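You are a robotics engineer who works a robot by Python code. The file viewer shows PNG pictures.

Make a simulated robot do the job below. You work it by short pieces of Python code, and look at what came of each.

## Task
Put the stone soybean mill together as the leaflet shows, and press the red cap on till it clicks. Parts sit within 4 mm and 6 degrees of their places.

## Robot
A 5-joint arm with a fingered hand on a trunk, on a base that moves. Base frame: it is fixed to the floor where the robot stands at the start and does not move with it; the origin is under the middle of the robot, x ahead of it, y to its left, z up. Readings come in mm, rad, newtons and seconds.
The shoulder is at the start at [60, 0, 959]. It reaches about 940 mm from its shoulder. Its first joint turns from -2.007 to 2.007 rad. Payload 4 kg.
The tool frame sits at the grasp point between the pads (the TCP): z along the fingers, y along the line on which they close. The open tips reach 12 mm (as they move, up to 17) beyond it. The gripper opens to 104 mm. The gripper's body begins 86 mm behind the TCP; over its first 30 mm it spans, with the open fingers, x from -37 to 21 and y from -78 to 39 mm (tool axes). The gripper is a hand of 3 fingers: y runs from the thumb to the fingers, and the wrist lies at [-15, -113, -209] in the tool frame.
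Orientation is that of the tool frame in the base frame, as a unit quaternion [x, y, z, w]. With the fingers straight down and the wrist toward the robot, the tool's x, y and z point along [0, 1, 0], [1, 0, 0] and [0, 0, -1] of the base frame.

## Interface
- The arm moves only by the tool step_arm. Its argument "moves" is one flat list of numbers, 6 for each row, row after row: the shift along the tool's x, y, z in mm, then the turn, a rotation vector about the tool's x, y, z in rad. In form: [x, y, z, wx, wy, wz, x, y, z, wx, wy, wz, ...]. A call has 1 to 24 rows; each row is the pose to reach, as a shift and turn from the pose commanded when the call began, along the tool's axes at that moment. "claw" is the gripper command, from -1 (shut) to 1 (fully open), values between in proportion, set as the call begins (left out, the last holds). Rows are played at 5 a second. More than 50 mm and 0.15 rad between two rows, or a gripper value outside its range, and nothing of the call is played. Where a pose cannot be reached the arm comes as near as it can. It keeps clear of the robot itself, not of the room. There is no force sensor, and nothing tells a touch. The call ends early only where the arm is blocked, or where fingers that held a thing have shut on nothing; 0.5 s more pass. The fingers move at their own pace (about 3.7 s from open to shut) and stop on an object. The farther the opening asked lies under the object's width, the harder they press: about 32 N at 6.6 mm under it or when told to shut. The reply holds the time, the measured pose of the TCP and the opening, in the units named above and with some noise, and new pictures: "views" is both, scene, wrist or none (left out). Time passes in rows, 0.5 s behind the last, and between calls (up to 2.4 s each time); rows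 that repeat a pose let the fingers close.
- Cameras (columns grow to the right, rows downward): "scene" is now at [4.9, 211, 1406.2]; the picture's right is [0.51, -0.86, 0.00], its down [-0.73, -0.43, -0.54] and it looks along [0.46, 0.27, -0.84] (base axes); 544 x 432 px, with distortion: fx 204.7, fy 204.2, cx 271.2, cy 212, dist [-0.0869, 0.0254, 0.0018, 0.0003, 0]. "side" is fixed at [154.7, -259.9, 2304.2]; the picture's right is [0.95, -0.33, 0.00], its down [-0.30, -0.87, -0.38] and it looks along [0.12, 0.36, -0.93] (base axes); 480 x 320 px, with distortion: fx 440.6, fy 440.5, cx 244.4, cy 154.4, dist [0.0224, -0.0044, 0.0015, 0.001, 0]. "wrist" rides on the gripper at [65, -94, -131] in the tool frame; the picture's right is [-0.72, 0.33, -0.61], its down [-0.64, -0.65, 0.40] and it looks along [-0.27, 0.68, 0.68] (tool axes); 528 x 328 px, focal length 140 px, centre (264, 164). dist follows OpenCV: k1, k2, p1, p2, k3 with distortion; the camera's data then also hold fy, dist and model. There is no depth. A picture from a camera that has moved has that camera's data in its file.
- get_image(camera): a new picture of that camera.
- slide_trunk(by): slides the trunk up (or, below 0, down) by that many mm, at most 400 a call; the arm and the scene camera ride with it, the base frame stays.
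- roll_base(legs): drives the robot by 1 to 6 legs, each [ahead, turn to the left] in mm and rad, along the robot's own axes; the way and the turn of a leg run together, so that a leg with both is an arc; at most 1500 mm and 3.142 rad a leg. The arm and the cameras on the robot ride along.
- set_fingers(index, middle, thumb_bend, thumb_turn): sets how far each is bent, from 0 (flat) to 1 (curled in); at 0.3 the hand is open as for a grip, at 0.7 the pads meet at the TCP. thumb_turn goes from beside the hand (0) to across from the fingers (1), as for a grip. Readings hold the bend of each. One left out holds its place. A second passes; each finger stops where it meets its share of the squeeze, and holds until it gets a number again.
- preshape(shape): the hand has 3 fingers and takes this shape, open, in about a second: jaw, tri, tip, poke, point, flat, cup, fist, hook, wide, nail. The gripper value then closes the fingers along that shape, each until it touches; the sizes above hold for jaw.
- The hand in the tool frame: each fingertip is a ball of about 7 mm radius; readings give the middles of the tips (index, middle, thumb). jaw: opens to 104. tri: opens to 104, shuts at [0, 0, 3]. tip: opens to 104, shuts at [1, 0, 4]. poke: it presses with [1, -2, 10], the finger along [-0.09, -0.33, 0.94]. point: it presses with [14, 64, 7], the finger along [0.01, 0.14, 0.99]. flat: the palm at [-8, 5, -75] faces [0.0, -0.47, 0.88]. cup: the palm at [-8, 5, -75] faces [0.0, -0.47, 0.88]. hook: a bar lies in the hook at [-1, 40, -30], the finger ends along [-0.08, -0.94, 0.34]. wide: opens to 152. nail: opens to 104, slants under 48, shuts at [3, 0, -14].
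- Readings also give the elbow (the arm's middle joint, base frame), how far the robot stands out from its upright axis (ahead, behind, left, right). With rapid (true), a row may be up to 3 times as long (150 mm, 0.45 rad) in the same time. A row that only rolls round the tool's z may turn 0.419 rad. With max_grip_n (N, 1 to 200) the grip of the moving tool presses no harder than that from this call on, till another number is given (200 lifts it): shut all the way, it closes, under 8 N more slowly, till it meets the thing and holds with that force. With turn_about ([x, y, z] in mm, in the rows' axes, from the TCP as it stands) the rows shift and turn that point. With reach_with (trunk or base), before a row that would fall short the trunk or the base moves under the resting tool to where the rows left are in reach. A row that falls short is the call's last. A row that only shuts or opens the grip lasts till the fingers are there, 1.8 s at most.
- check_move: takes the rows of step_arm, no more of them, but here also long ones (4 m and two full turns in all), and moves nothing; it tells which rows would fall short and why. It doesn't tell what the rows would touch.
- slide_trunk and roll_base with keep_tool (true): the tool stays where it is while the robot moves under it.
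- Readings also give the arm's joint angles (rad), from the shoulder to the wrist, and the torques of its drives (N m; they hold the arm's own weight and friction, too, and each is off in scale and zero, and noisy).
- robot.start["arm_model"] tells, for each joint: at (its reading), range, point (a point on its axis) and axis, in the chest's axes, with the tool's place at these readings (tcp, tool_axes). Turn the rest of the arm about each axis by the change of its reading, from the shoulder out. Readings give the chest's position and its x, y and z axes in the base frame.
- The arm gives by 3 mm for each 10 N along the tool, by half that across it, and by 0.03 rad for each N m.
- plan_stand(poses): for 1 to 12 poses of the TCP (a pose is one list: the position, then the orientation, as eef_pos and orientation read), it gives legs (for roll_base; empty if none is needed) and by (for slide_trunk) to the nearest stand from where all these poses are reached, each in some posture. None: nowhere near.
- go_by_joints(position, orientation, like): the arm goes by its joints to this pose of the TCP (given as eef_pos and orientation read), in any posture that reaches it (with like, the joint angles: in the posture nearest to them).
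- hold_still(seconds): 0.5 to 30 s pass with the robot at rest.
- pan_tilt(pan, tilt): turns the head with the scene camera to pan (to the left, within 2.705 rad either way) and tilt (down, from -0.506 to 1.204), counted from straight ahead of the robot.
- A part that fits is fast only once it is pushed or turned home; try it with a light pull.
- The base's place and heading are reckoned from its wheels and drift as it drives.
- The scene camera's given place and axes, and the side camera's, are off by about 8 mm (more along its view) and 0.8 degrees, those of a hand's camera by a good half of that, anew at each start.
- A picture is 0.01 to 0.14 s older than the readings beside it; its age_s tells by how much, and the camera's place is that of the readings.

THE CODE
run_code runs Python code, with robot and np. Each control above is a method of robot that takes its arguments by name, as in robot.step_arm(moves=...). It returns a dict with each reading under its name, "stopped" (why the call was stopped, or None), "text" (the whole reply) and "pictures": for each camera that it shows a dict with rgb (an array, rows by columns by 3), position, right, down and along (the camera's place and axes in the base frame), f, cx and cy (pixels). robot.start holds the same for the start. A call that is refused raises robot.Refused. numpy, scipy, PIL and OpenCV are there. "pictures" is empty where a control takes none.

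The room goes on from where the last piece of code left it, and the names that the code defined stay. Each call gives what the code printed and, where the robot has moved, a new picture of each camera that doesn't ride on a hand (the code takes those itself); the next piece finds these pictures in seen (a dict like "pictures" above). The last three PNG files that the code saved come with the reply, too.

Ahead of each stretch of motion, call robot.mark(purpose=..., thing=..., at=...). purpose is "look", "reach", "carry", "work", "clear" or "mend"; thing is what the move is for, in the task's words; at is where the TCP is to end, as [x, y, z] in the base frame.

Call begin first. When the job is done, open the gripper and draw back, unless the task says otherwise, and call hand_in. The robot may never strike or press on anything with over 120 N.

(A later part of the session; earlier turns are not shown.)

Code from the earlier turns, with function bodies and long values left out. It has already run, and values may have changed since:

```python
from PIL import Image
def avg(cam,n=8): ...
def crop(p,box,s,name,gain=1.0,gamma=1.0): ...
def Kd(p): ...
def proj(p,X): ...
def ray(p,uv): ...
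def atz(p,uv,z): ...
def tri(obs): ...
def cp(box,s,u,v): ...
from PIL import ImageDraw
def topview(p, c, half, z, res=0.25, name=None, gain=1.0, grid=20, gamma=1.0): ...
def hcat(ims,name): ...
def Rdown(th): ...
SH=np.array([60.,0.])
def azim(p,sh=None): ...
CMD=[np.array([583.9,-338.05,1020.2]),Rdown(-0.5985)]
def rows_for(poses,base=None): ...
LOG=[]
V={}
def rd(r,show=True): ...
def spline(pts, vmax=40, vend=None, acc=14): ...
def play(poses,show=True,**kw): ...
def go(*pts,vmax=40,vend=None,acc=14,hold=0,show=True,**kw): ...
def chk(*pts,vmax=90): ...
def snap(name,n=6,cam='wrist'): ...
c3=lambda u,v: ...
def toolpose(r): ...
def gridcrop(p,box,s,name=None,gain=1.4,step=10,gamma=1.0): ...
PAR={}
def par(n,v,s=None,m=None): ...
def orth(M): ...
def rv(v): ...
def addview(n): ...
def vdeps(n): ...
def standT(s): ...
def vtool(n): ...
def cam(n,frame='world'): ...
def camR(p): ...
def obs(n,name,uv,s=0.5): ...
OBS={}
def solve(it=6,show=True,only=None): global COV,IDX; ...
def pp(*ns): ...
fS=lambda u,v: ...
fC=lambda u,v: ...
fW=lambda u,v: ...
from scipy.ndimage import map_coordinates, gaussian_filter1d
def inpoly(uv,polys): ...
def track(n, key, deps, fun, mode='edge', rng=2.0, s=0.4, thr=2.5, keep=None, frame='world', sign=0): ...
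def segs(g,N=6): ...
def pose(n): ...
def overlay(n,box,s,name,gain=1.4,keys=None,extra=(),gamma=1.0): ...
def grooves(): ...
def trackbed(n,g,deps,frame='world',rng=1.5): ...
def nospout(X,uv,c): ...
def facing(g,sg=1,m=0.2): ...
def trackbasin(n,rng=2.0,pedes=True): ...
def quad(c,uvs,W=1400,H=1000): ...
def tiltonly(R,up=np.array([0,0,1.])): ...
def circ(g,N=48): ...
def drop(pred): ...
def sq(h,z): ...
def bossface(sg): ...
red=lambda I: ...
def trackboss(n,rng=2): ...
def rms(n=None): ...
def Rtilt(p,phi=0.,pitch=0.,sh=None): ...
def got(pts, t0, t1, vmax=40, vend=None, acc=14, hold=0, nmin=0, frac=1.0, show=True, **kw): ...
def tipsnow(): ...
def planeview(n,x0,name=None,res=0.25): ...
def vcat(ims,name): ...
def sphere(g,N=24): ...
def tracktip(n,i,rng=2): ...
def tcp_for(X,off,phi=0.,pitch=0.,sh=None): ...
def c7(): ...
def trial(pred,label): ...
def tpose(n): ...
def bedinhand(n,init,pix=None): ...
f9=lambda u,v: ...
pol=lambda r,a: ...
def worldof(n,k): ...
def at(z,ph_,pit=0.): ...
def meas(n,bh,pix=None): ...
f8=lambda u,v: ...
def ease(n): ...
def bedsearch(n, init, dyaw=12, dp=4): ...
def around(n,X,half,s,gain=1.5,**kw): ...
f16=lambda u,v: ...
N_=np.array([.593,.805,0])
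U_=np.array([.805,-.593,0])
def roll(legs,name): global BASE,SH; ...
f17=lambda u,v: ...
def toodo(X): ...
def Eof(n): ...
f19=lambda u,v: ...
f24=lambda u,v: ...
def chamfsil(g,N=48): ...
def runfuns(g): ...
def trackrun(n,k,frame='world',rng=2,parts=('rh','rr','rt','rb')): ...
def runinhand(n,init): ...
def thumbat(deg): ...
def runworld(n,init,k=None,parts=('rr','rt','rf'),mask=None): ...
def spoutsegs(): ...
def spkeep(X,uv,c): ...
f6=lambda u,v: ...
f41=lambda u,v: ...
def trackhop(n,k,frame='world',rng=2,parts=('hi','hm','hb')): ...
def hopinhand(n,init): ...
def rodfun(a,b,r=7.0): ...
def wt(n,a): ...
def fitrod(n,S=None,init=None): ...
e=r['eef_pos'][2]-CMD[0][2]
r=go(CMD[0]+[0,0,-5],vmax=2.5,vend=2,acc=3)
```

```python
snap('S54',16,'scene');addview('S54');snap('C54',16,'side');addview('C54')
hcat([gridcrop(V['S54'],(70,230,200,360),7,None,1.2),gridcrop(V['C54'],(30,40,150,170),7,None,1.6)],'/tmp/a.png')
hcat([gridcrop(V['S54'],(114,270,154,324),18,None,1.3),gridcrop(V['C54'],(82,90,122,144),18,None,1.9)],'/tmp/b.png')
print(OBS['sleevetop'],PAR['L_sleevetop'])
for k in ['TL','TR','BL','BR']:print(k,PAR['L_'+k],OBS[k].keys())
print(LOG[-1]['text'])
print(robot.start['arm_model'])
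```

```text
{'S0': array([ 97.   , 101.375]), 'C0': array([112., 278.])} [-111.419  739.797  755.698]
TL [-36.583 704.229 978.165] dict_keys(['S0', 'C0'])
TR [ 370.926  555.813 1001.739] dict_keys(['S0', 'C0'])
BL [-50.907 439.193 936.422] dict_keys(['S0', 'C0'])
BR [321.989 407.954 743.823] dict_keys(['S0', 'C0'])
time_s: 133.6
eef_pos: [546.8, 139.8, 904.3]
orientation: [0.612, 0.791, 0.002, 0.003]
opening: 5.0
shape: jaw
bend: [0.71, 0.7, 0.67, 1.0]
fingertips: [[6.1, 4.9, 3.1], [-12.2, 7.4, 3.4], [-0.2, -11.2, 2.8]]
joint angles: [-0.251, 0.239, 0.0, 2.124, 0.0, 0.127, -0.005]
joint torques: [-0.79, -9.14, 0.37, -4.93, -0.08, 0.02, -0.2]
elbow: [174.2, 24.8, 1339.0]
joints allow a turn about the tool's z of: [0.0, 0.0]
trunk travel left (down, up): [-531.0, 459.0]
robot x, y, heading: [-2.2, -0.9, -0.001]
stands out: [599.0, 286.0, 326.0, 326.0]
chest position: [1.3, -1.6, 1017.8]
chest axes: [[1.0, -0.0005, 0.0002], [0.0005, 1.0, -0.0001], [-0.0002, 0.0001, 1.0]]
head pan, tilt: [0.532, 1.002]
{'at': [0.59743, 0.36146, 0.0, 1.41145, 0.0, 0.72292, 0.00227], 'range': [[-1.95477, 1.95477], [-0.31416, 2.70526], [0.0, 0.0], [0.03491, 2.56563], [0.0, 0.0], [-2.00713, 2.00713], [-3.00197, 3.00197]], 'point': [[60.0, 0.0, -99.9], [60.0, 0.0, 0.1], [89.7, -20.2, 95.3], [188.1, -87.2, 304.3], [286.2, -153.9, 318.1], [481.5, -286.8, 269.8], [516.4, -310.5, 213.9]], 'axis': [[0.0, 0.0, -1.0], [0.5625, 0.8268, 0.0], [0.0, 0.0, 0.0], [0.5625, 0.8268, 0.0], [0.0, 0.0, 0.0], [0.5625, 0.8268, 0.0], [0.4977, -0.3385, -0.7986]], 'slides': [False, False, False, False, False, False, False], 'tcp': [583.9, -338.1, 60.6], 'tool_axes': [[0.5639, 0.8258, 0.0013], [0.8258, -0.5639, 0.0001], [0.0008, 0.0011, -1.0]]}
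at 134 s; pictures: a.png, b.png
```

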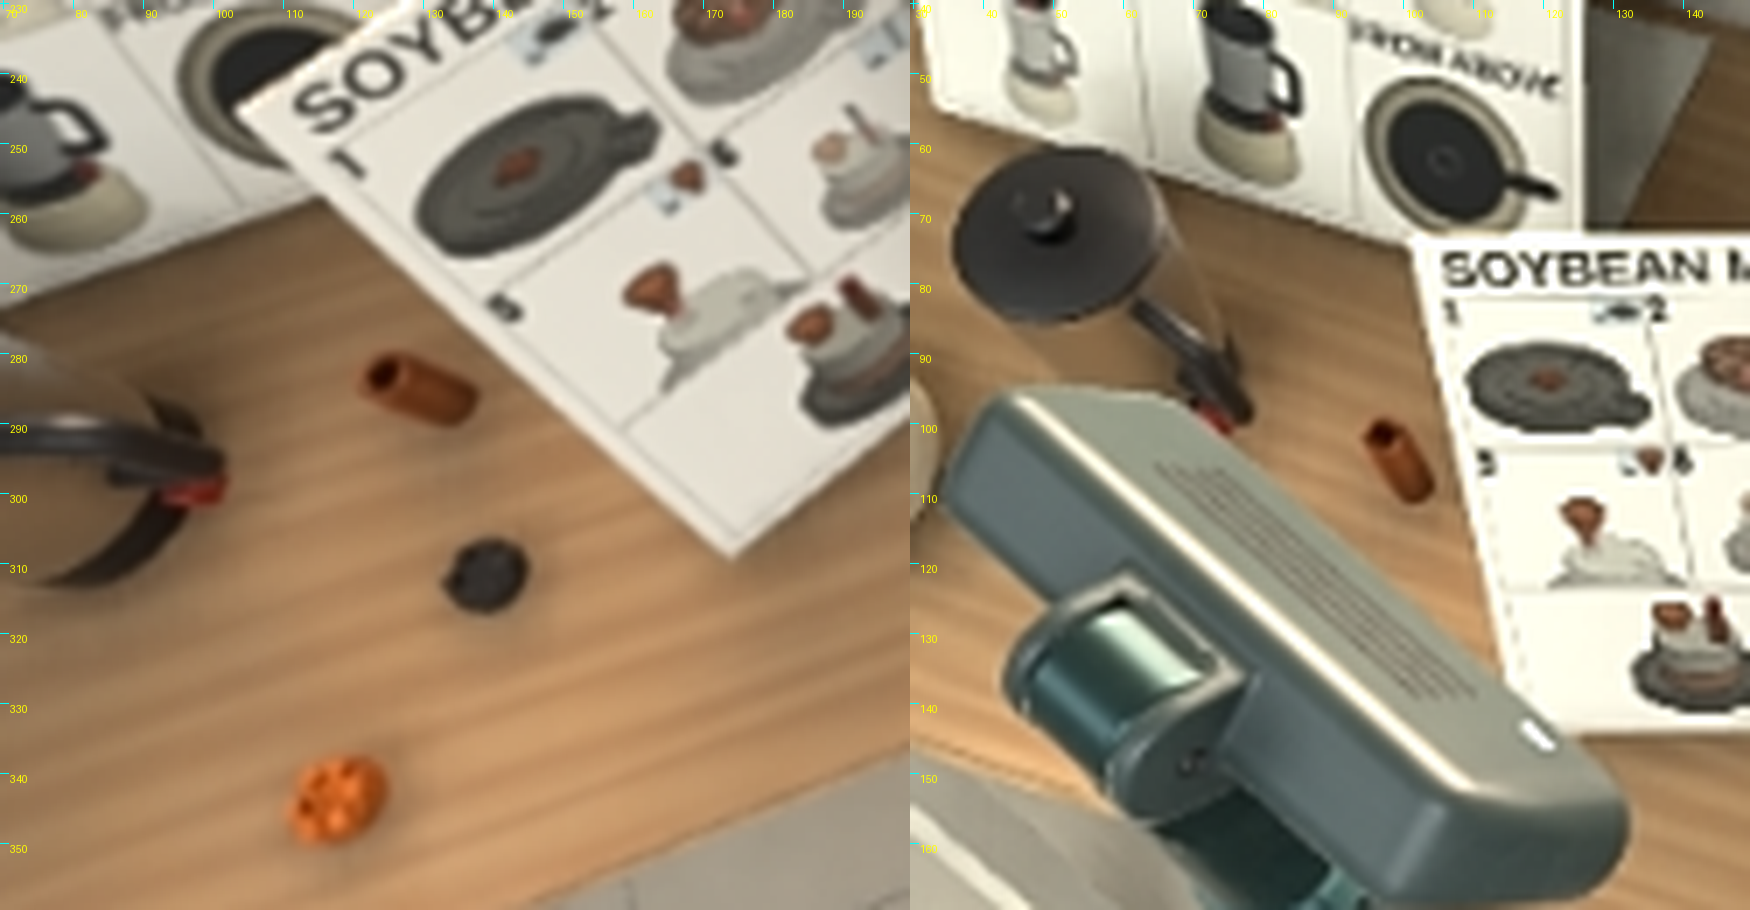

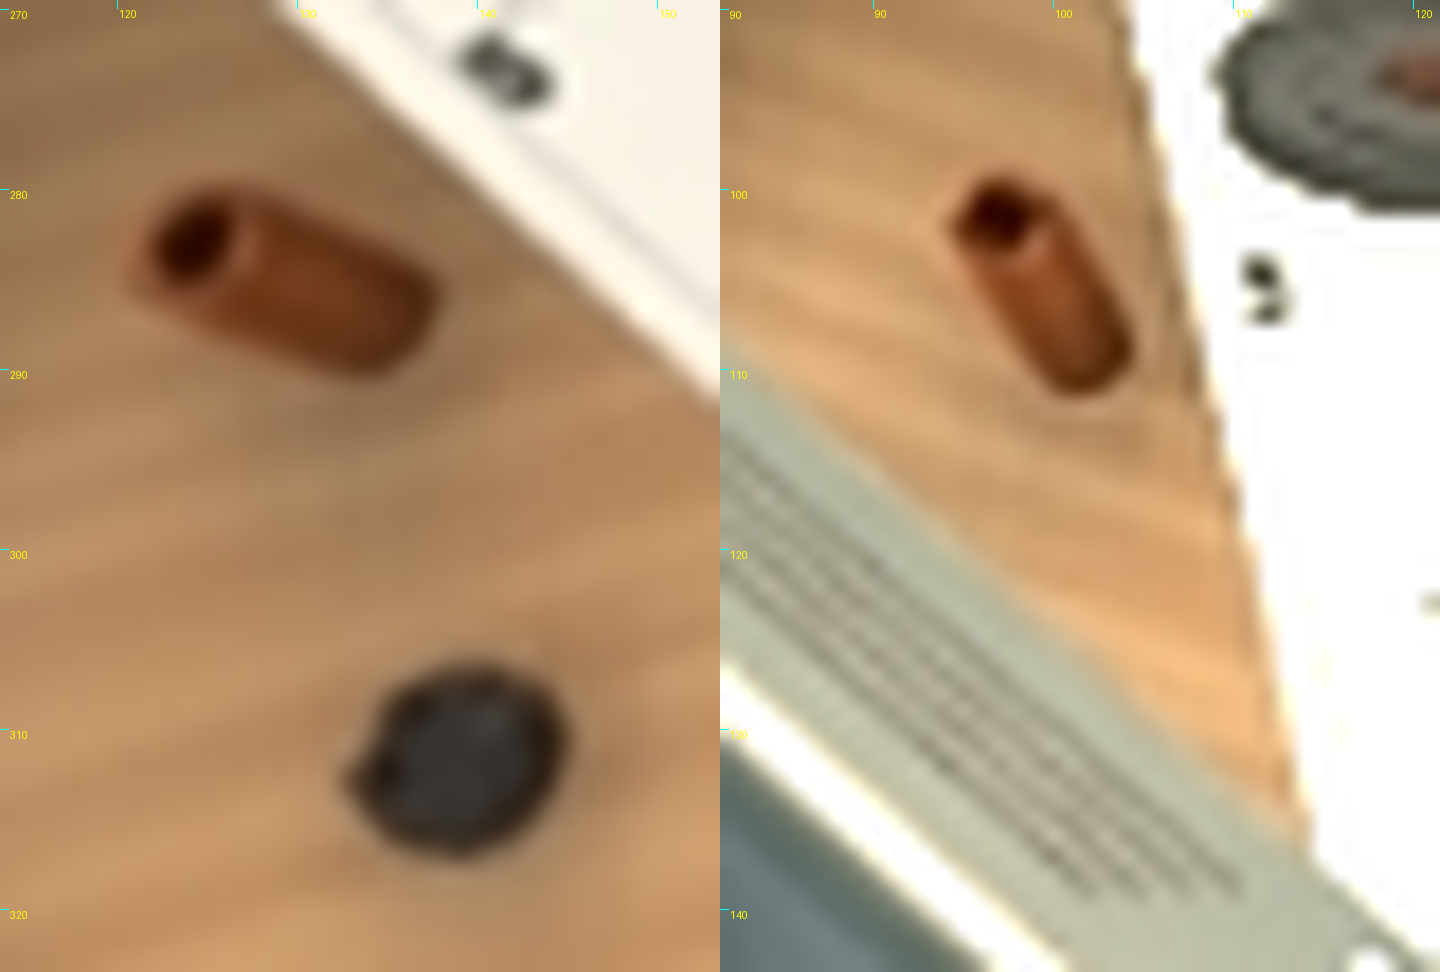

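```python
sc,sd=cam('S54'),cam('C54')
def uvw(X): return np.array([X[:2]@U_[:2],X[:2]@N_[:2],X[2]])
for nm,a,b in [('slv top',(124.3,282.8),(97.0,101.4)),('slv bot',(134.3,287.0),(101.6,108.8)),('TL',(103.3,244.5),(100.8,72.8)),('BL',(174,309.3),(115,144.5)),('jug red',(97,299),(73,99)),('jug lid',(43,292),(51.3,73))]:
    X,e=tri([(sc,a),(sd,b)]);print(nm,X,np.round(e,1),uvw(X),'| at739',atz(sc,a,739),atz(sd,b,739))
print(atz(sc,(124.3,282.8),791),atz(sd,(97,101.4),791))
print('black cap',atz(sc,(139,311.5),745),'coupler',atz(sc,(117.5,343.5),750))
gridcrop(V['S54'],(0,150,300,432),5,'/tmp/a.png',1.2,20)
gridcrop(V['C54'],(0,0,300,200),5,'/tmp/b.png',1.5,20)
```

```text
slv top [-116.282  762.772  719.866] [1.3 1.3] [-545.931  545.076  719.866] | at739 [-111.577  748.481  739.   ] [-114.269  750.487  739.   ]
slv bot [-117.734  767.584  648.044] [1.2 1.2] [-549.953  548.089  648.044] | at739 [-101.631  705.345  739.   ] [-103.776  711.314  739.   ]
TL [-36.143 706.367 975.438] [0.9 0.9] [-447.97   547.193  975.438] | at739 [-60.205 947.015 739.   ] [-71.724 878.709 739.   ]
BL [-64.321 475.456 868.165] [2.9 2.9] [-333.724  344.599  868.165] | at739 [-78.585 533.477 739.   ] [-87.225 540.652 739.   ]
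jug red [-213.371  821.532  695.617] [0.1 0.1] [-658.932  534.805  695.617] | at739 [-200.209  787.079  739.   ] [-203.466  792.278  739.   ]
jug lid [-232.883  843.001  866.944] [2.5 2.5] [-687.37   540.517  866.944] | at739 [-289.462  977.306  739.   ] [-265.272  942.754  739.   ]
[-102.359  709.903  791.   ] [-105.231  716.89   791.   ]
black cap [-145.506  625.417  745.   ] coupler [-242.467  609.488  750.   ]
at 134 s; pictures: a.png, b.png
```

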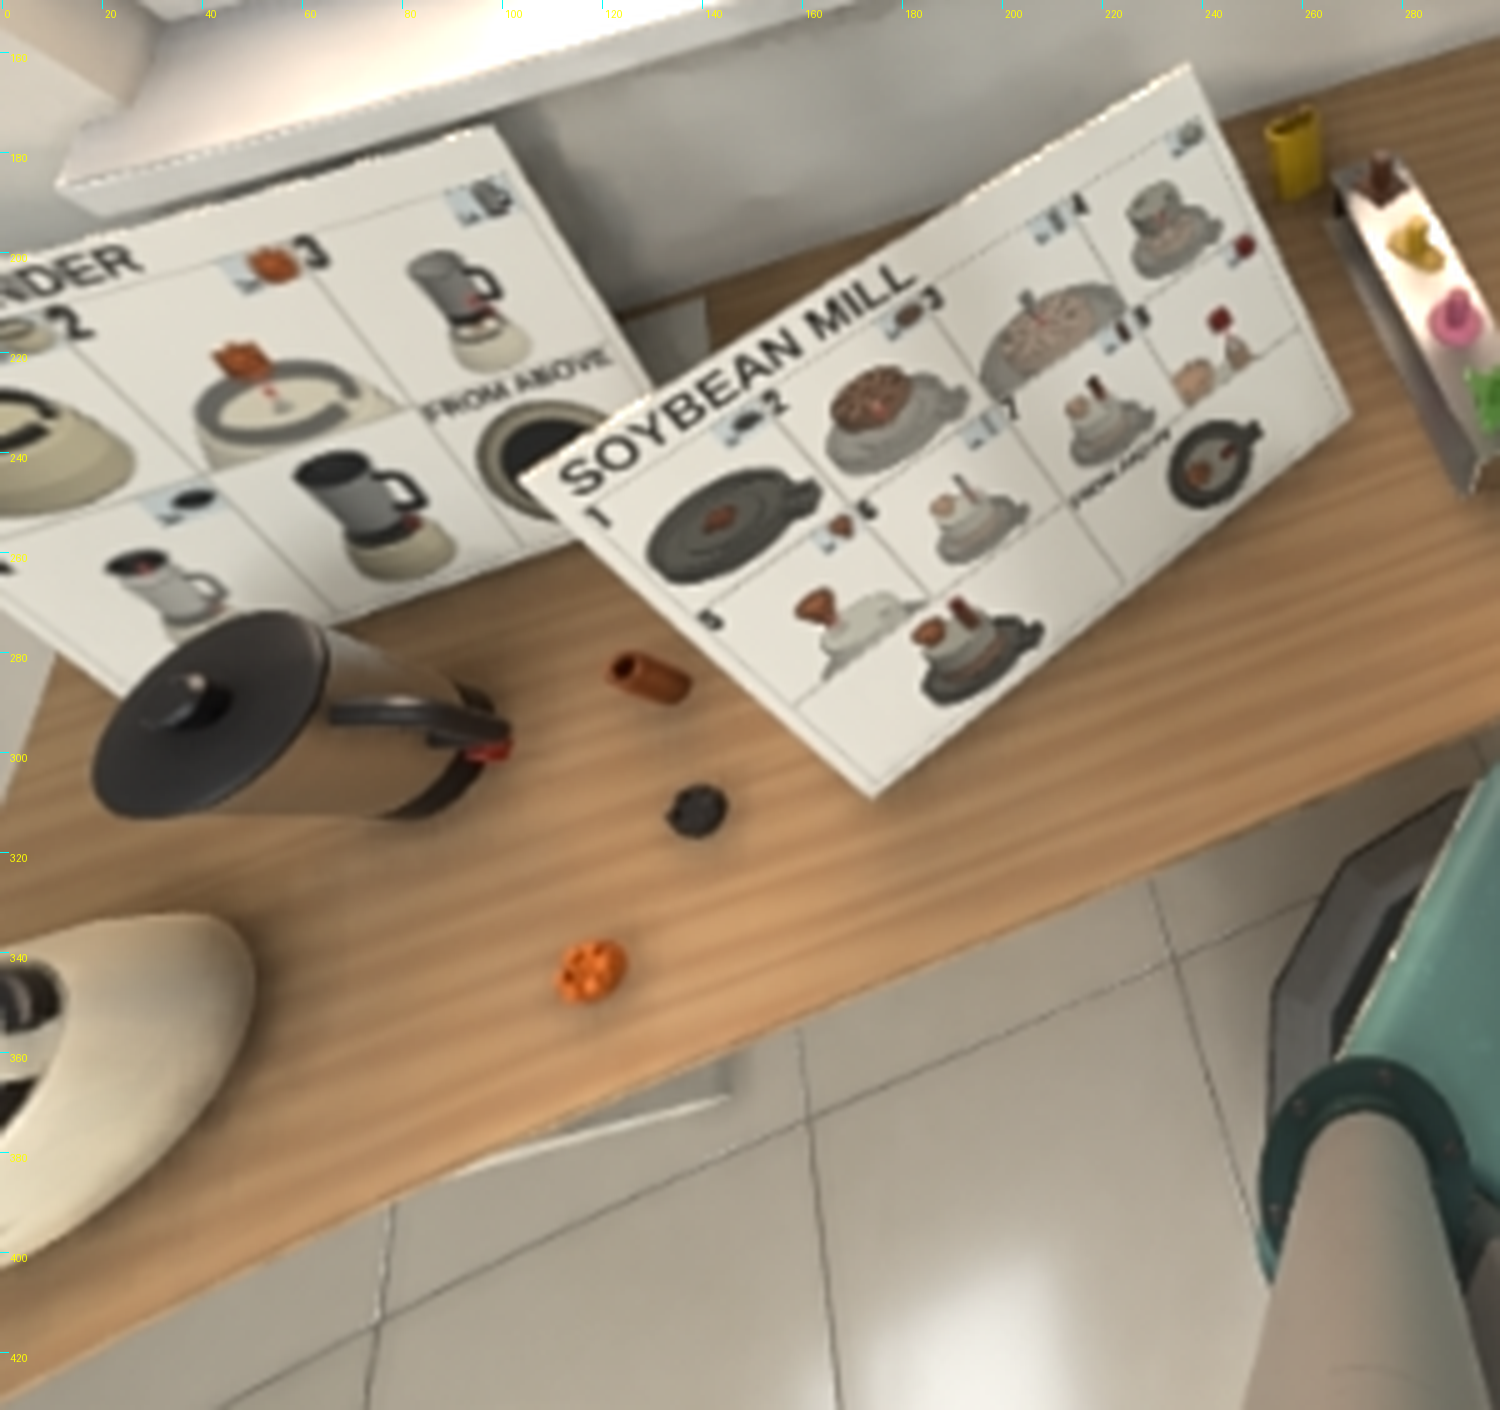

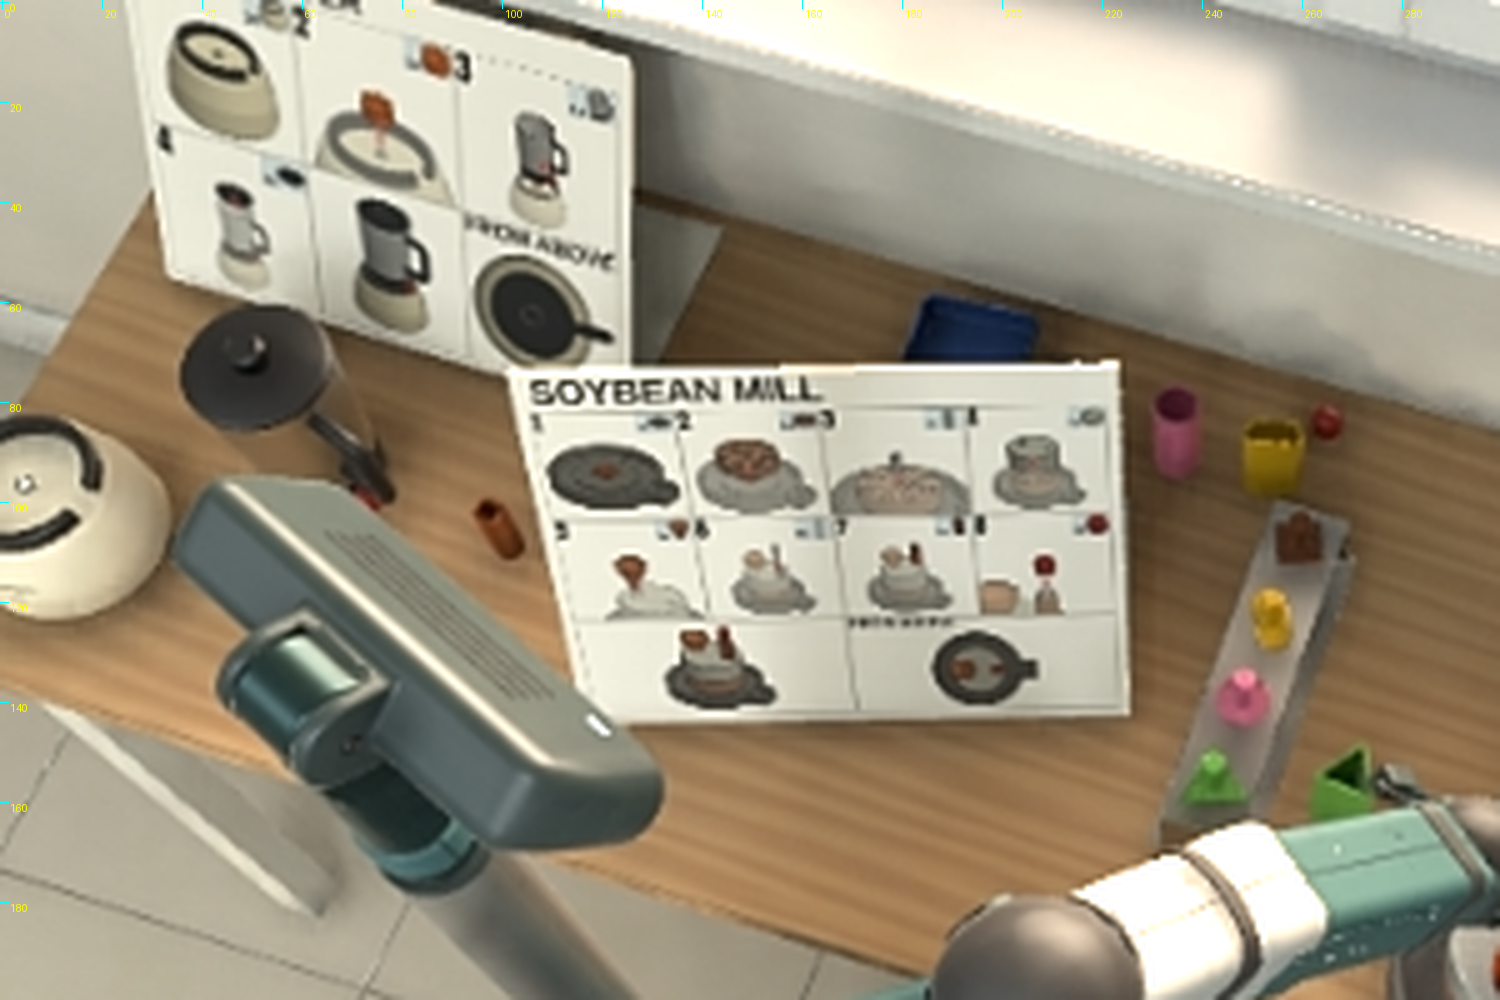

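```python
def hgt(c,top,bot,z0=739):
    B=atz(c,bot,z0);zs=np.arange(z0,z0+200,.5);d=[np.linalg.norm(proj(c,np.r_[B[:2],z])-top) for z in zs];i=np.argmin(d);return B,zs[i],round(d[i],2)
print('yellow',hgt(sd,(254.3,86),(253.6,96.7)),hgt(sc,(258,174.5),(259,187)))
print('pink',hgt(sd,(235,80),(234.6,91.5)))
print('sleeve',hgt(sd,(97.0,101.4),(101.6,108.8)),hgt(sc,(124.3,282.8),(134.3,287.0)))
print('cap',atz(sd,(264.8,84),750))
print('leg',atz(sd,(64,181),0),uvw(atz(sd,(64,181),0)))
Xc=np.array([520,585,770.]);ims=[]
for n in V:
    if V[n].get('cam')!='wrist' or 'v_'+n not in PAR: continue
    c=cam(n);d=(Xc-c['position']);uv=proj(c,Xc)
    if d@c['along']>0 and 20<uv[0]<508 and 20<uv[1]<308: print(n,np.round(uv),round(np.linalg.norm(d)),np.round(c['position']))
```

```text
yellow (array([492.689, 568.058, 739.   ]), np.float64(822.5), np.float64(0.16)) (array([494.197, 567.069, 739.   ]), np.float64(821.0), np.float64(0.04))
pink (array([427.024, 615.977, 739.   ]), np.float64(827.0), np.float64(0.73))
sleeve (array([-103.776,  711.314,  739.   ]), np.float64(799.5), np.float64(0.02)) (array([-101.631,  705.345,  739.   ]), np.float64(797.0), np.float64(0.12))
cap [553.482 603.567 750.   ]
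leg [-515.205  794.168    0.   ] [-885.682  333.789    0.   ]
W16 [69. 80.] 309 [ 589.  405. 1012.]
W30 [ 64. 215.] 264 [534. 407. 965.]
W31 [ 39. 213.] 249 [538. 407. 944.]
W32 [ 31. 210.] 245 [538. 407. 937.]
W33 [100.  73.] 223 [516. 420. 921.]
W34 [106.  86.] 234 [515. 421. 937.]
W50 [26. 31.] 520 [ 438.  181. 1087.]
W51 [22. 23.] 515 [ 438.  180. 1076.]
at 134 s; pictures: none, as the robot has not moved
```

```python
Xc=np.array([530,595,760.])
def ar(n,X,half,s,gain=1.5):
    u,v=proj(cam(n),X);u=min(max(u,half),V[n]['rgb'].shape[1]-half);v=min(max(v,half),V[n]['rgb'].shape[0]-half);box=(int(u-half),int(v-half),int(u+half),int(v+half));return gridcrop(V[n],box,s,None,gain)
hcat([ar('W16',Xc,65,7),ar('W30',Xc,65,7)],'/tmp/a.png')
hcat([ar('W33',Xc,65,7),ar('W32',Xc,65,7)],'/tmp/b.png')
```

```text
at 134 s; pictures: a.png, b.png
```

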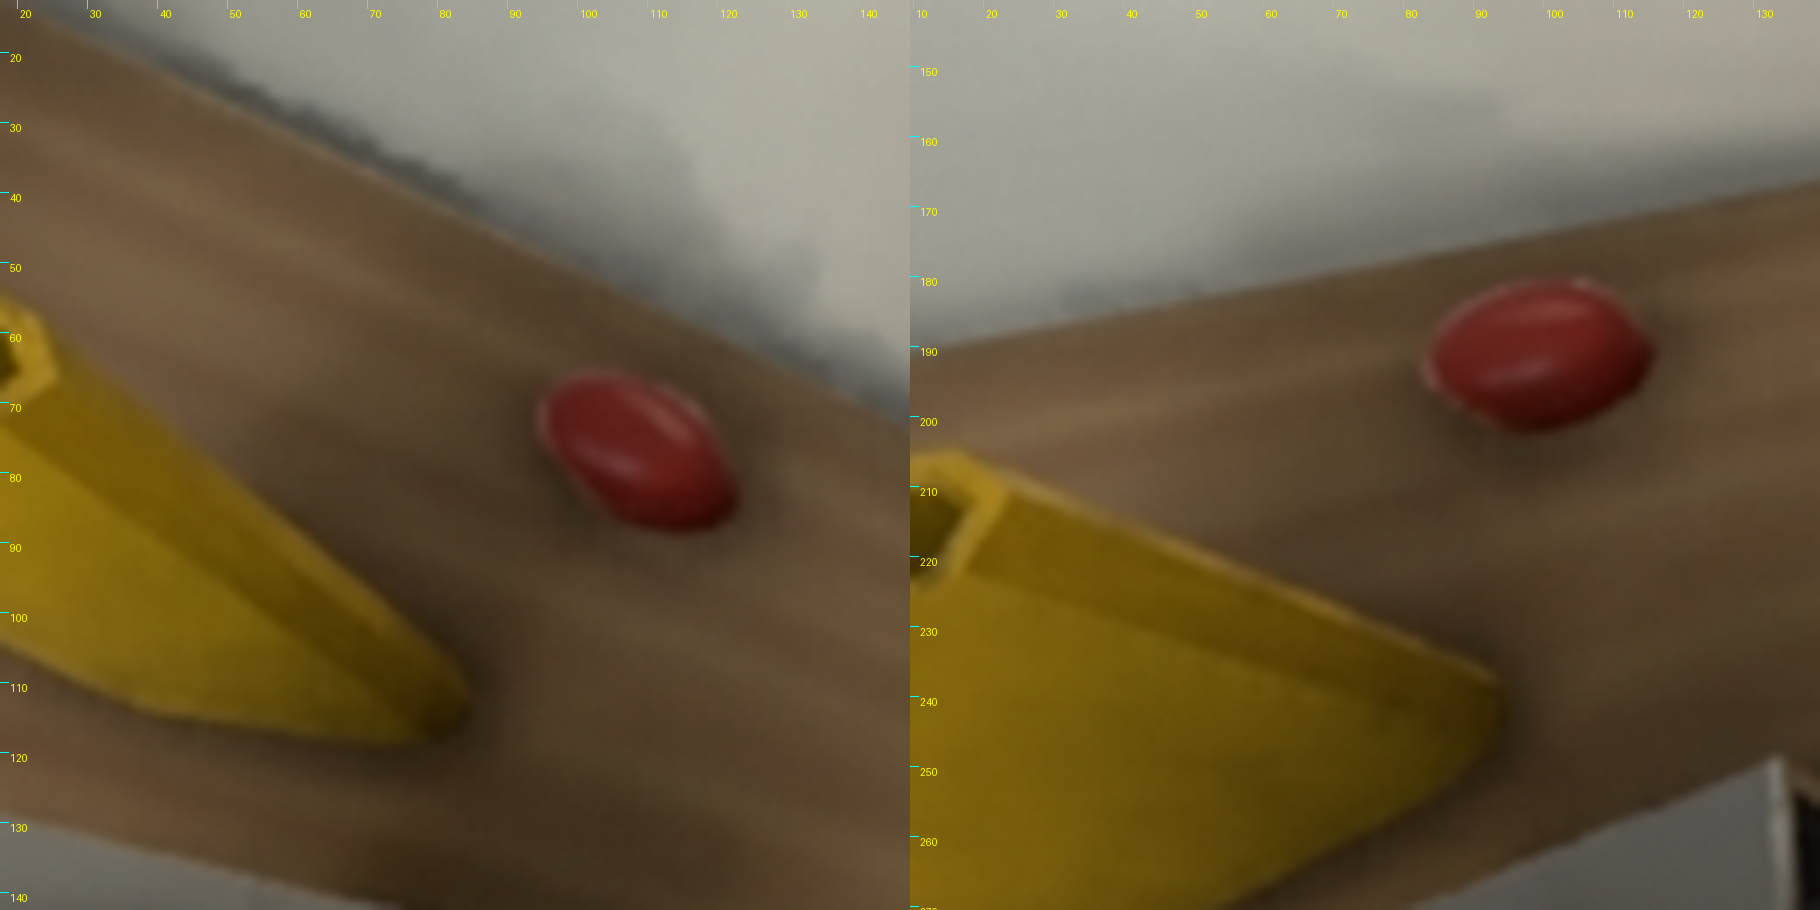

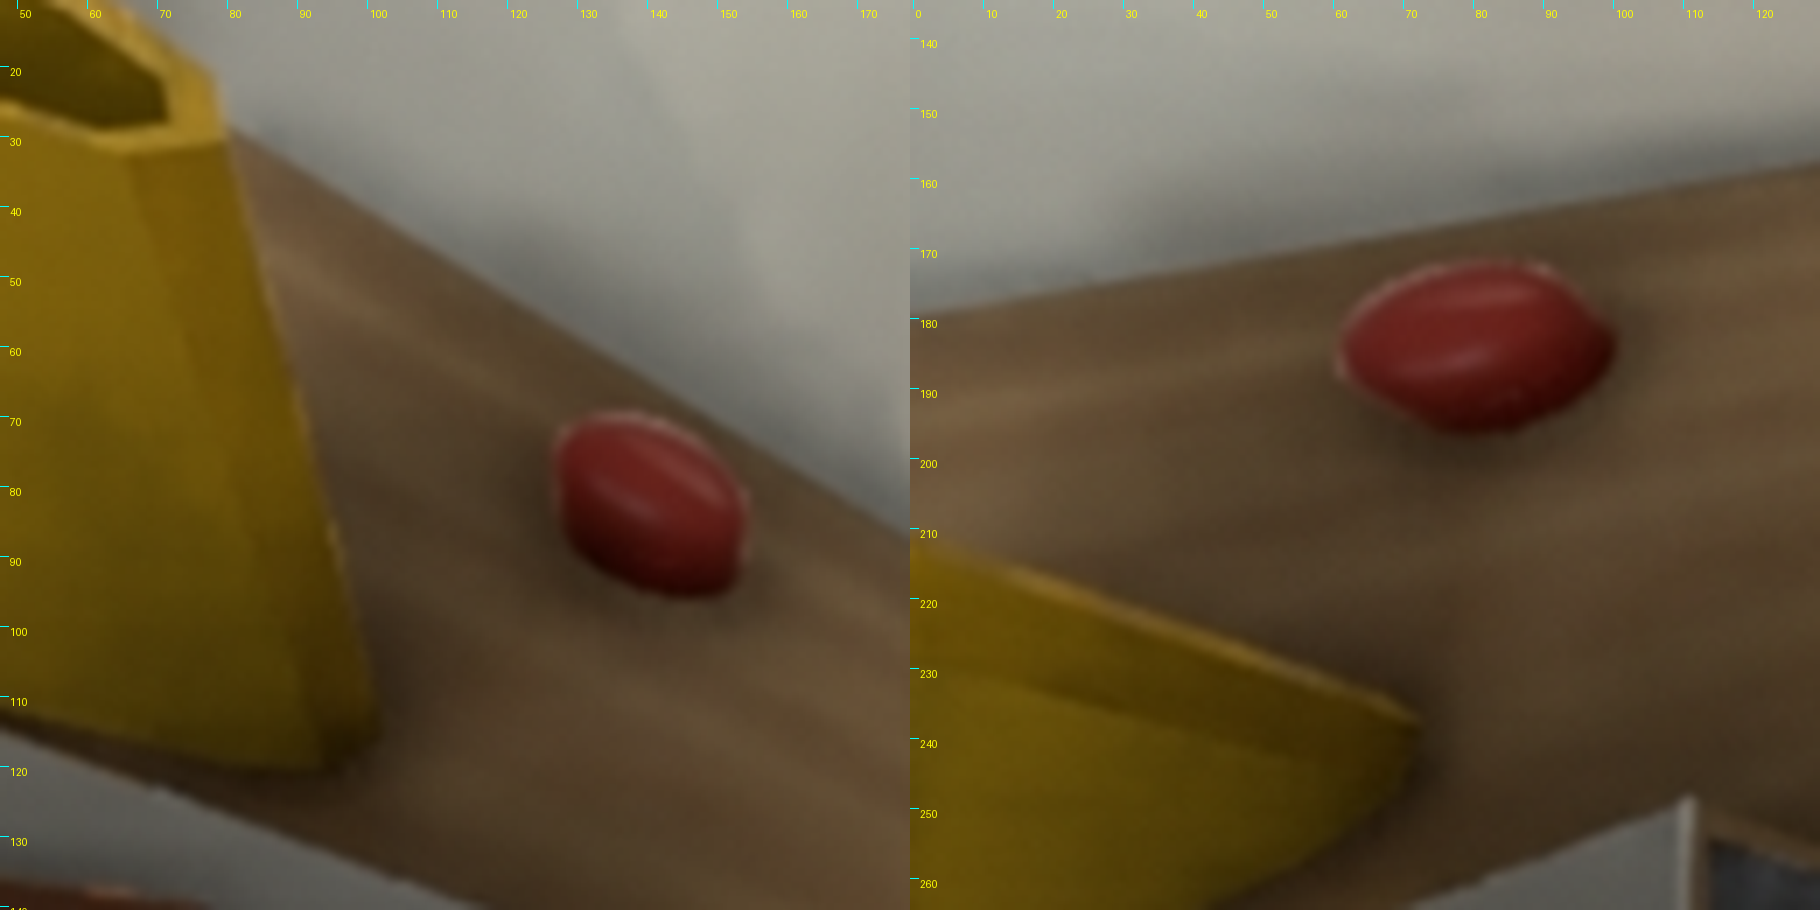

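```python
def rect(n,X,half,s,gain=1.6,up=(0,0,1.),grid=10):
    # view on a plane through X, normal to the line of sight; half in mm, s px per mm
    c=cam(n);v=np.array(X,float)-c['position'];v/=np.linalg.norm(v);e1=np.cross(v,up);e1/=np.linalg.norm(e1);e2=np.cross(v,e1)
    g=(np.arange(int(2*half*s))+.5)/s-half;P_=np.array(X,float)+g[None,:,None]*e1+g[:,None,None]*e2
    uv=proj(c,P_.reshape(-1,3)).reshape(len(g),len(g),2)
    I=np.stack([map_coordinates(c['rgb'][...,k].astype(float),[uv[...,1],uv[...,0]],order=3) for k in range(3)],-1)
    im=Image.fromarray(np.clip(I*gain,0,255).astype(np.uint8));d=ImageDraw.Draw(im)
    for a in np.arange(-(half//grid)*grid,half+.1,grid):
        for b in np.arange(-(half//grid)*grid,half+.1,grid):
            u,w=(a+half)*s,(b+half)*s;d.ellipse([u-1,w-1,u+1,w+1],fill=(0,255,255))
    d.text((3,3),'%s el %.0f az %.0f'%(n,np.degrees(np.arcsin(-v[2])),np.degrees(np.arctan2(v[1],v[0]))),fill=(255,255,0))
    return im
def topv(n,X,half,s,gain=1.6,grid=10):
    c=cam(n);g=(np.arange(int(2*half*s))+.5)/s-half;P_=np.array(X,float)+g[None,:,None]*np.array([1.,0,0])+g[:,None,None]*np.array([0,-1.,0])
    uv=proj(c,P_.reshape(-1,3)).reshape(len(g),len(g),2)
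    I=np.stack([map_coordinates(c['rgb'][...,k].astype(float),[uv[...,1],uv[...,0]],order=3) for k in range(3)],-1)
    im=Image.fromarray(np.clip(I*gain,0,255).astype(np.uint8));d=ImageDraw.Draw(im)
    for a in np.arange(-(half//grid)*grid,half+.1,grid):
        for b in np.arange(-(half//grid)*grid,half+.1,grid):
            u,w=(a+half)*s,(b+half)*s;d.ellipse([u-1,w-1,u+1,w+1],fill=(0,255,255))
        d.text(((a+half)*s,12),'%d'%(X[0]+a),fill=(255,255,255));d.text((2,(a+half)*s),'%d'%(X[1]-a),fill=(255,255,255))
    d.text((30,0),'%s z=%g'%(n,X[2]),fill=(255,255,0));return im
Xc,e=tri([(cam('W16'),(108.7,77.2)),(cam('W30'),(100.3,191.3)),(cam('W33'),(140.3,82.8)),(cam('W32'),(81.3,184)),(sd,(264.8,84))]);print(Xc,e)
hcat([rect(n,Xc,22,10) for n in ['W16','W30','W33','W32']],'/tmp/a.png')
print(tri([(cam('W16'),(26,66.5)),(cam('W30'),(23,210.5)),(cam('W33'),(80,30.5))]))
hcat([topv('W33',(500,570,822),60,6,grid=20),topv('W34',(500,570,822),60,6,grid=20)],'/tmp/b.png')
```

```text
[554.319 604.411 748.879] [np.float64(0.6752310107290485), np.float64(0.5705025274424674), np.float64(0.6210778748362596), np.float64(1.0658283436886142), np.float64(0.5523147273771218)]
(array([514.842, 556.233, 826.334]), [np.float64(0.1089400755505971), np.float64(0.2528704690727884), np.float64(0.1505689117099156)])
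at 134 s; pictures: a.png, b.png
```

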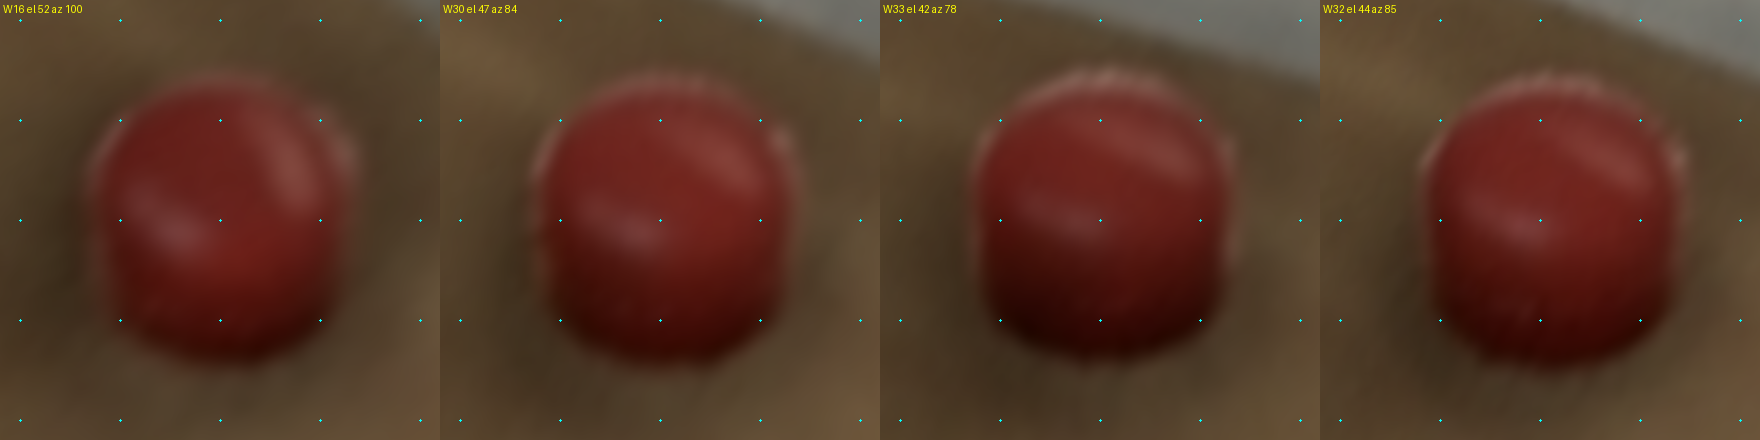

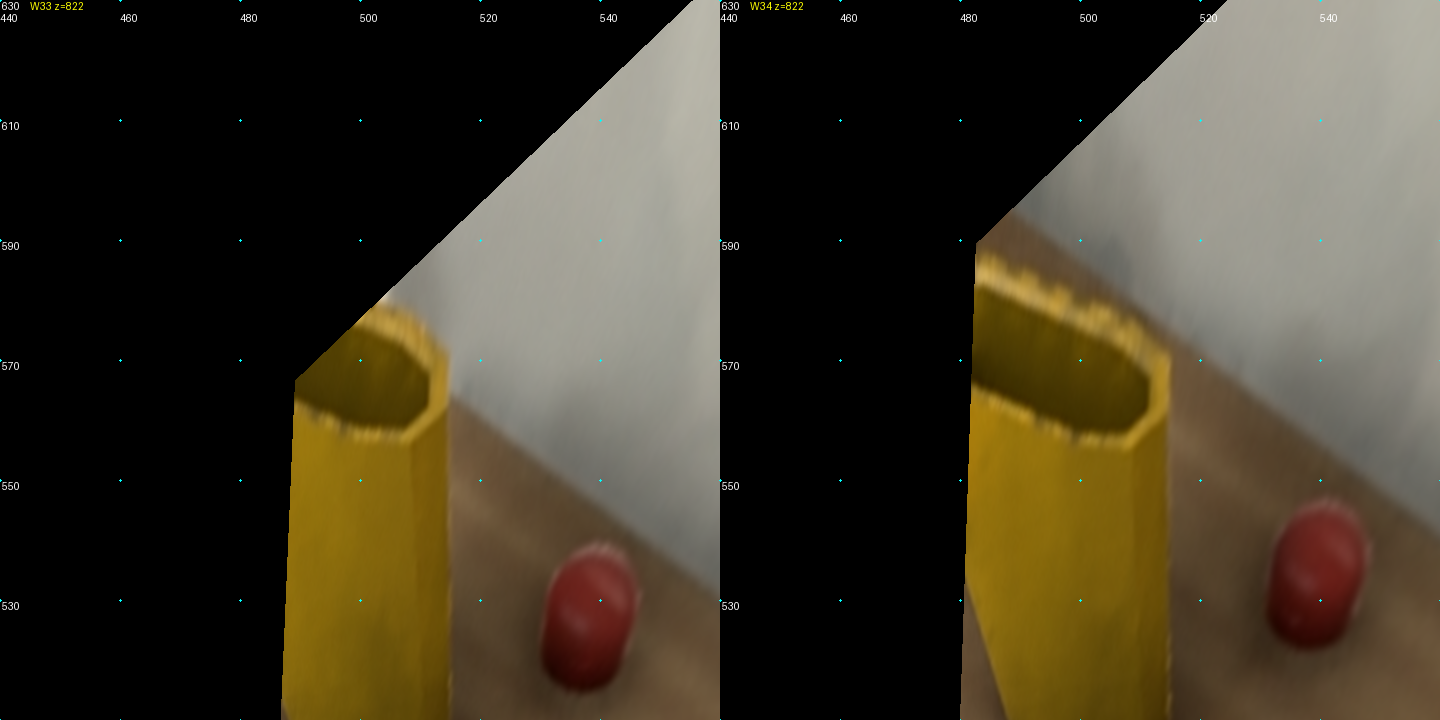

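```python
def reachtest(d,az,z,pitch=0):
    p=np.r_[SH+d*np.array([np.cos(np.radians(az)),np.sin(np.radians(az))]),z]
    a0=azim(CMD[0]);d0=np.linalg.norm(CMD[0][:2]-SH);P_=[]
    for s in (np.arange(20)+1)/20:
        a=a0+(np.radians(az)-a0)*s;q=np.r_[SH+(d0+(d-d0)*s)*np.array([np.cos(a),np.sin(a)]),CMD[0][2]+(z-CMD[0][2])*s];P_.append((q,Rtilt(q,0,np.radians(pitch)*s)[0]))
    return robot.check_move(moves=rows_for(P_))['text'][:230].replace('\n',' ')
for a in [(390,50,990,0),(370,50,990,0),(370,50,903,0),(350,50,903,0),(350,50,925,6),(330,55,925,6),(766,80,750,6),(750,85,750,6),(750,85,870,6),(748,72,785,0),(748,72,900,0),(600,72,1080,0)]:
    print(a,reachtest(*a))
for px in [(322,274),(350,270),(373,279)]: print(px,uvw(atz(sd,px,0)))
print(uvw(atz(sd,(378,257),739)),uvw(atz(sd,(405,117),739)))
gridcrop(V['C54'],(0,120,480,320),3.5,'/tmp/a.png',1.6,20) if False else gridcrop(V['C54'],(0,120,480,320),4,'/tmp/a.png',1.6,20)
```

```text
(390, 50, 990, 0) every row is in reach fingertips at the last pose, as now bent (base frame): [[311.0, 306.0, 985.0], [326.0, 296.0, 984.0], [304.0, 290.0, 985.0]]
(370, 50, 990, 0) every row is in reach fingertips at the last pose, as now bent (base frame): [[298.0, 291.0, 985.0], [313.0, 281.0, 984.0], [291.0, 275.0, 985.0]]
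(370, 50, 903, 0) every row is in reach fingertips at the last pose, as now bent (base frame): [[298.0, 291.0, 898.0], [313.0, 281.0, 897.0], [292.0, 275.0, 898.0]]
(350, 50, 903, 0) would fall short: row 19, 20 (row 19: joint 3 at its end (1 is at the shoulder); short by 15.0 mm and 0.035 rad; the last pose is in reach with the trunk moved by -50.0 mm; with reach_with the robot looks for a place from which th
(350, 50, 925, 6) every row is in reach fingertips at the last pose, as now bent (base frame): [[285.0, 275.0, 920.0], [300.0, 265.0, 918.0], [279.0, 259.0, 921.0]]
(330, 55, 925, 6) every row is in reach fingertips at the last pose, as now bent (base frame): [[248.0, 277.0, 920.0], [265.0, 268.0, 918.0], [244.0, 261.0, 921.0]]
(766, 80, 750, 6) every row is in reach fingertips at the last pose, as now bent (base frame): [[188.0, 759.0, 744.0], [206.0, 759.0, 743.0], [191.0, 742.0, 746.0]]
(750, 85, 750, 6) every row is in reach fingertips at the last pose, as now bent (base frame): [[120.0, 751.0, 744.0], [138.0, 752.0, 743.0], [124.0, 735.0, 746.0]]
(750, 85, 870, 6) every row is in reach fingertips at the last pose, as now bent (base frame): [[119.0, 751.0, 864.0], [138.0, 752.0, 863.0], [124.0, 735.0, 866.0]]
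(748, 72, 785, 0) every row is in reach fingertips at the last pose, as now bent (base frame): [[287.0, 718.0, 780.0], [305.0, 715.0, 779.0], [287.0, 701.0, 780.0]]
(748, 72, 900, 0) every row is in reach fingertips at the last pose, as now bent (base frame): [[287.0, 718.0, 895.0], [305.0, 715.0, 894.0], [287.0, 701.0, 895.0]]
(600, 72, 1080, 0) every row is in reach fingertips at the last pose, as now bent (base frame): [[241.0, 577.0, 1075.0], [259.0, 574.0, 1074.0], [242.0, 560.0, 1075.0]]
(322, 274) [587.935 277.124   0.   ]
(350, 270) [719.42  339.933   0.   ]
(373, 279) [839.535 331.908   0.   ]
[664.357 266.772 739.   ] [662.336 843.871 739.   ]
at 134 s; pictures: scene, side, a.png
```

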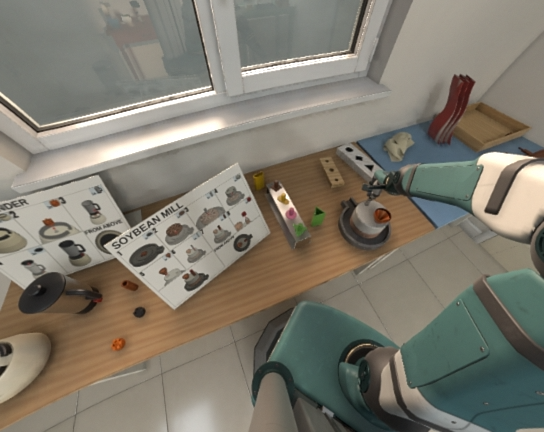

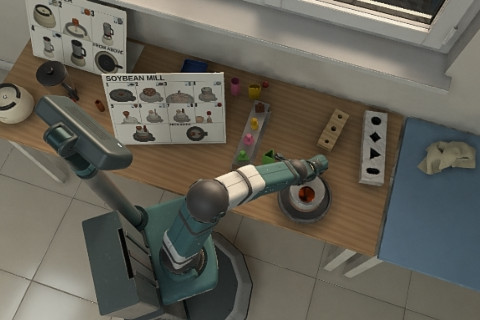

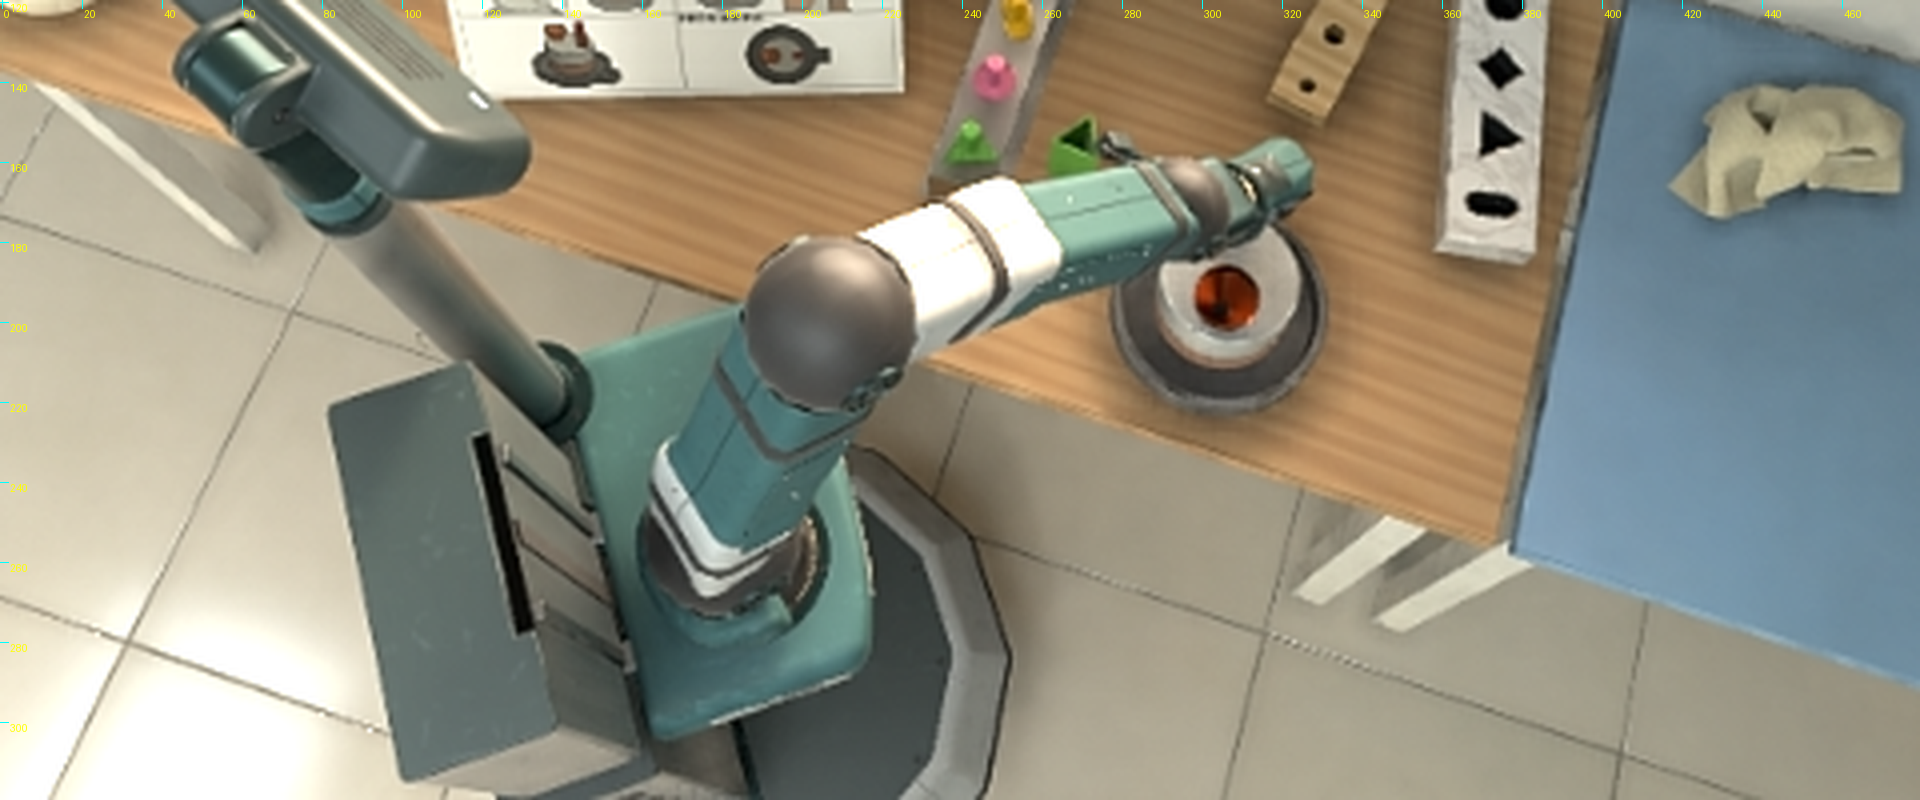

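```python
for a in [(579,88,785,0),(579,90,900,0),(470,88,950,0),(600,92,785,0)]:
    print(a,reachtest(*a))
p0=CMD[0].copy();pe=p0+[0,0,62]
robot.mark(purpose='clear',thing='handle rod',at=[float(x) for x in pe])
zs=[2,2.5,3,7,16,29,43,55,62]
r=play([(p0+[0,0,z],CMD[1]) for z in zs],claw=-0.15)
snap('W55',8);addview('W55');snap('S55',8,'scene');addview('S55');snap('C55',8,'side');addview('C55')
gridcrop(V['W55'],(150,150,320,300),7,'/tmp/b.png',1.3)
```

```text
(579, 88, 785, 0) every row is in reach fingertips at the last pose, as now bent (base frame): [[75.0, 583.0, 780.0], [93.0, 585.0, 779.0], [80.0, 566.0, 780.0]]
(579, 90, 900, 0) every row is in reach fingertips at the last pose, as now bent (base frame): [[54.0, 583.0, 895.0], [72.0, 585.0, 894.0], [60.0, 567.0, 895.0]]
(470, 88, 950, 0) every row is in reach fingertips at the last pose, as now bent (base frame): [[71.0, 474.0, 945.0], [89.0, 476.0, 944.0], [76.0, 458.0, 945.0]]
(600, 92, 785, 0) every row is in reach fingertips at the last pose, as now bent (base frame): [[33.0, 603.0, 780.0], [51.0, 606.0, 779.0], [39.0, 587.0, 780.0]]
t 135.8 stop None pos [547.6, 139.5, 962.9] err [ 1.455 -0.722 -2.691] rot err(tool,deg) [-0.07  -0.09  -0.207] open 44.3
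  q [-0.251, 0.136, 0.0, 2.061, 0.0, 0.297, -0.005] tau [-0.5, -11.23, 0.08, -6.71, -0.03, -0.63, -0.01] tips [[6.5, 29.4, 3.8], [-11.3, 28.8, 3.7], [-0.2, -30.0, 2.6]] chest [1.5, -1.5, 1017.6]
at 136 s; pictures: scene, side, b.png
```

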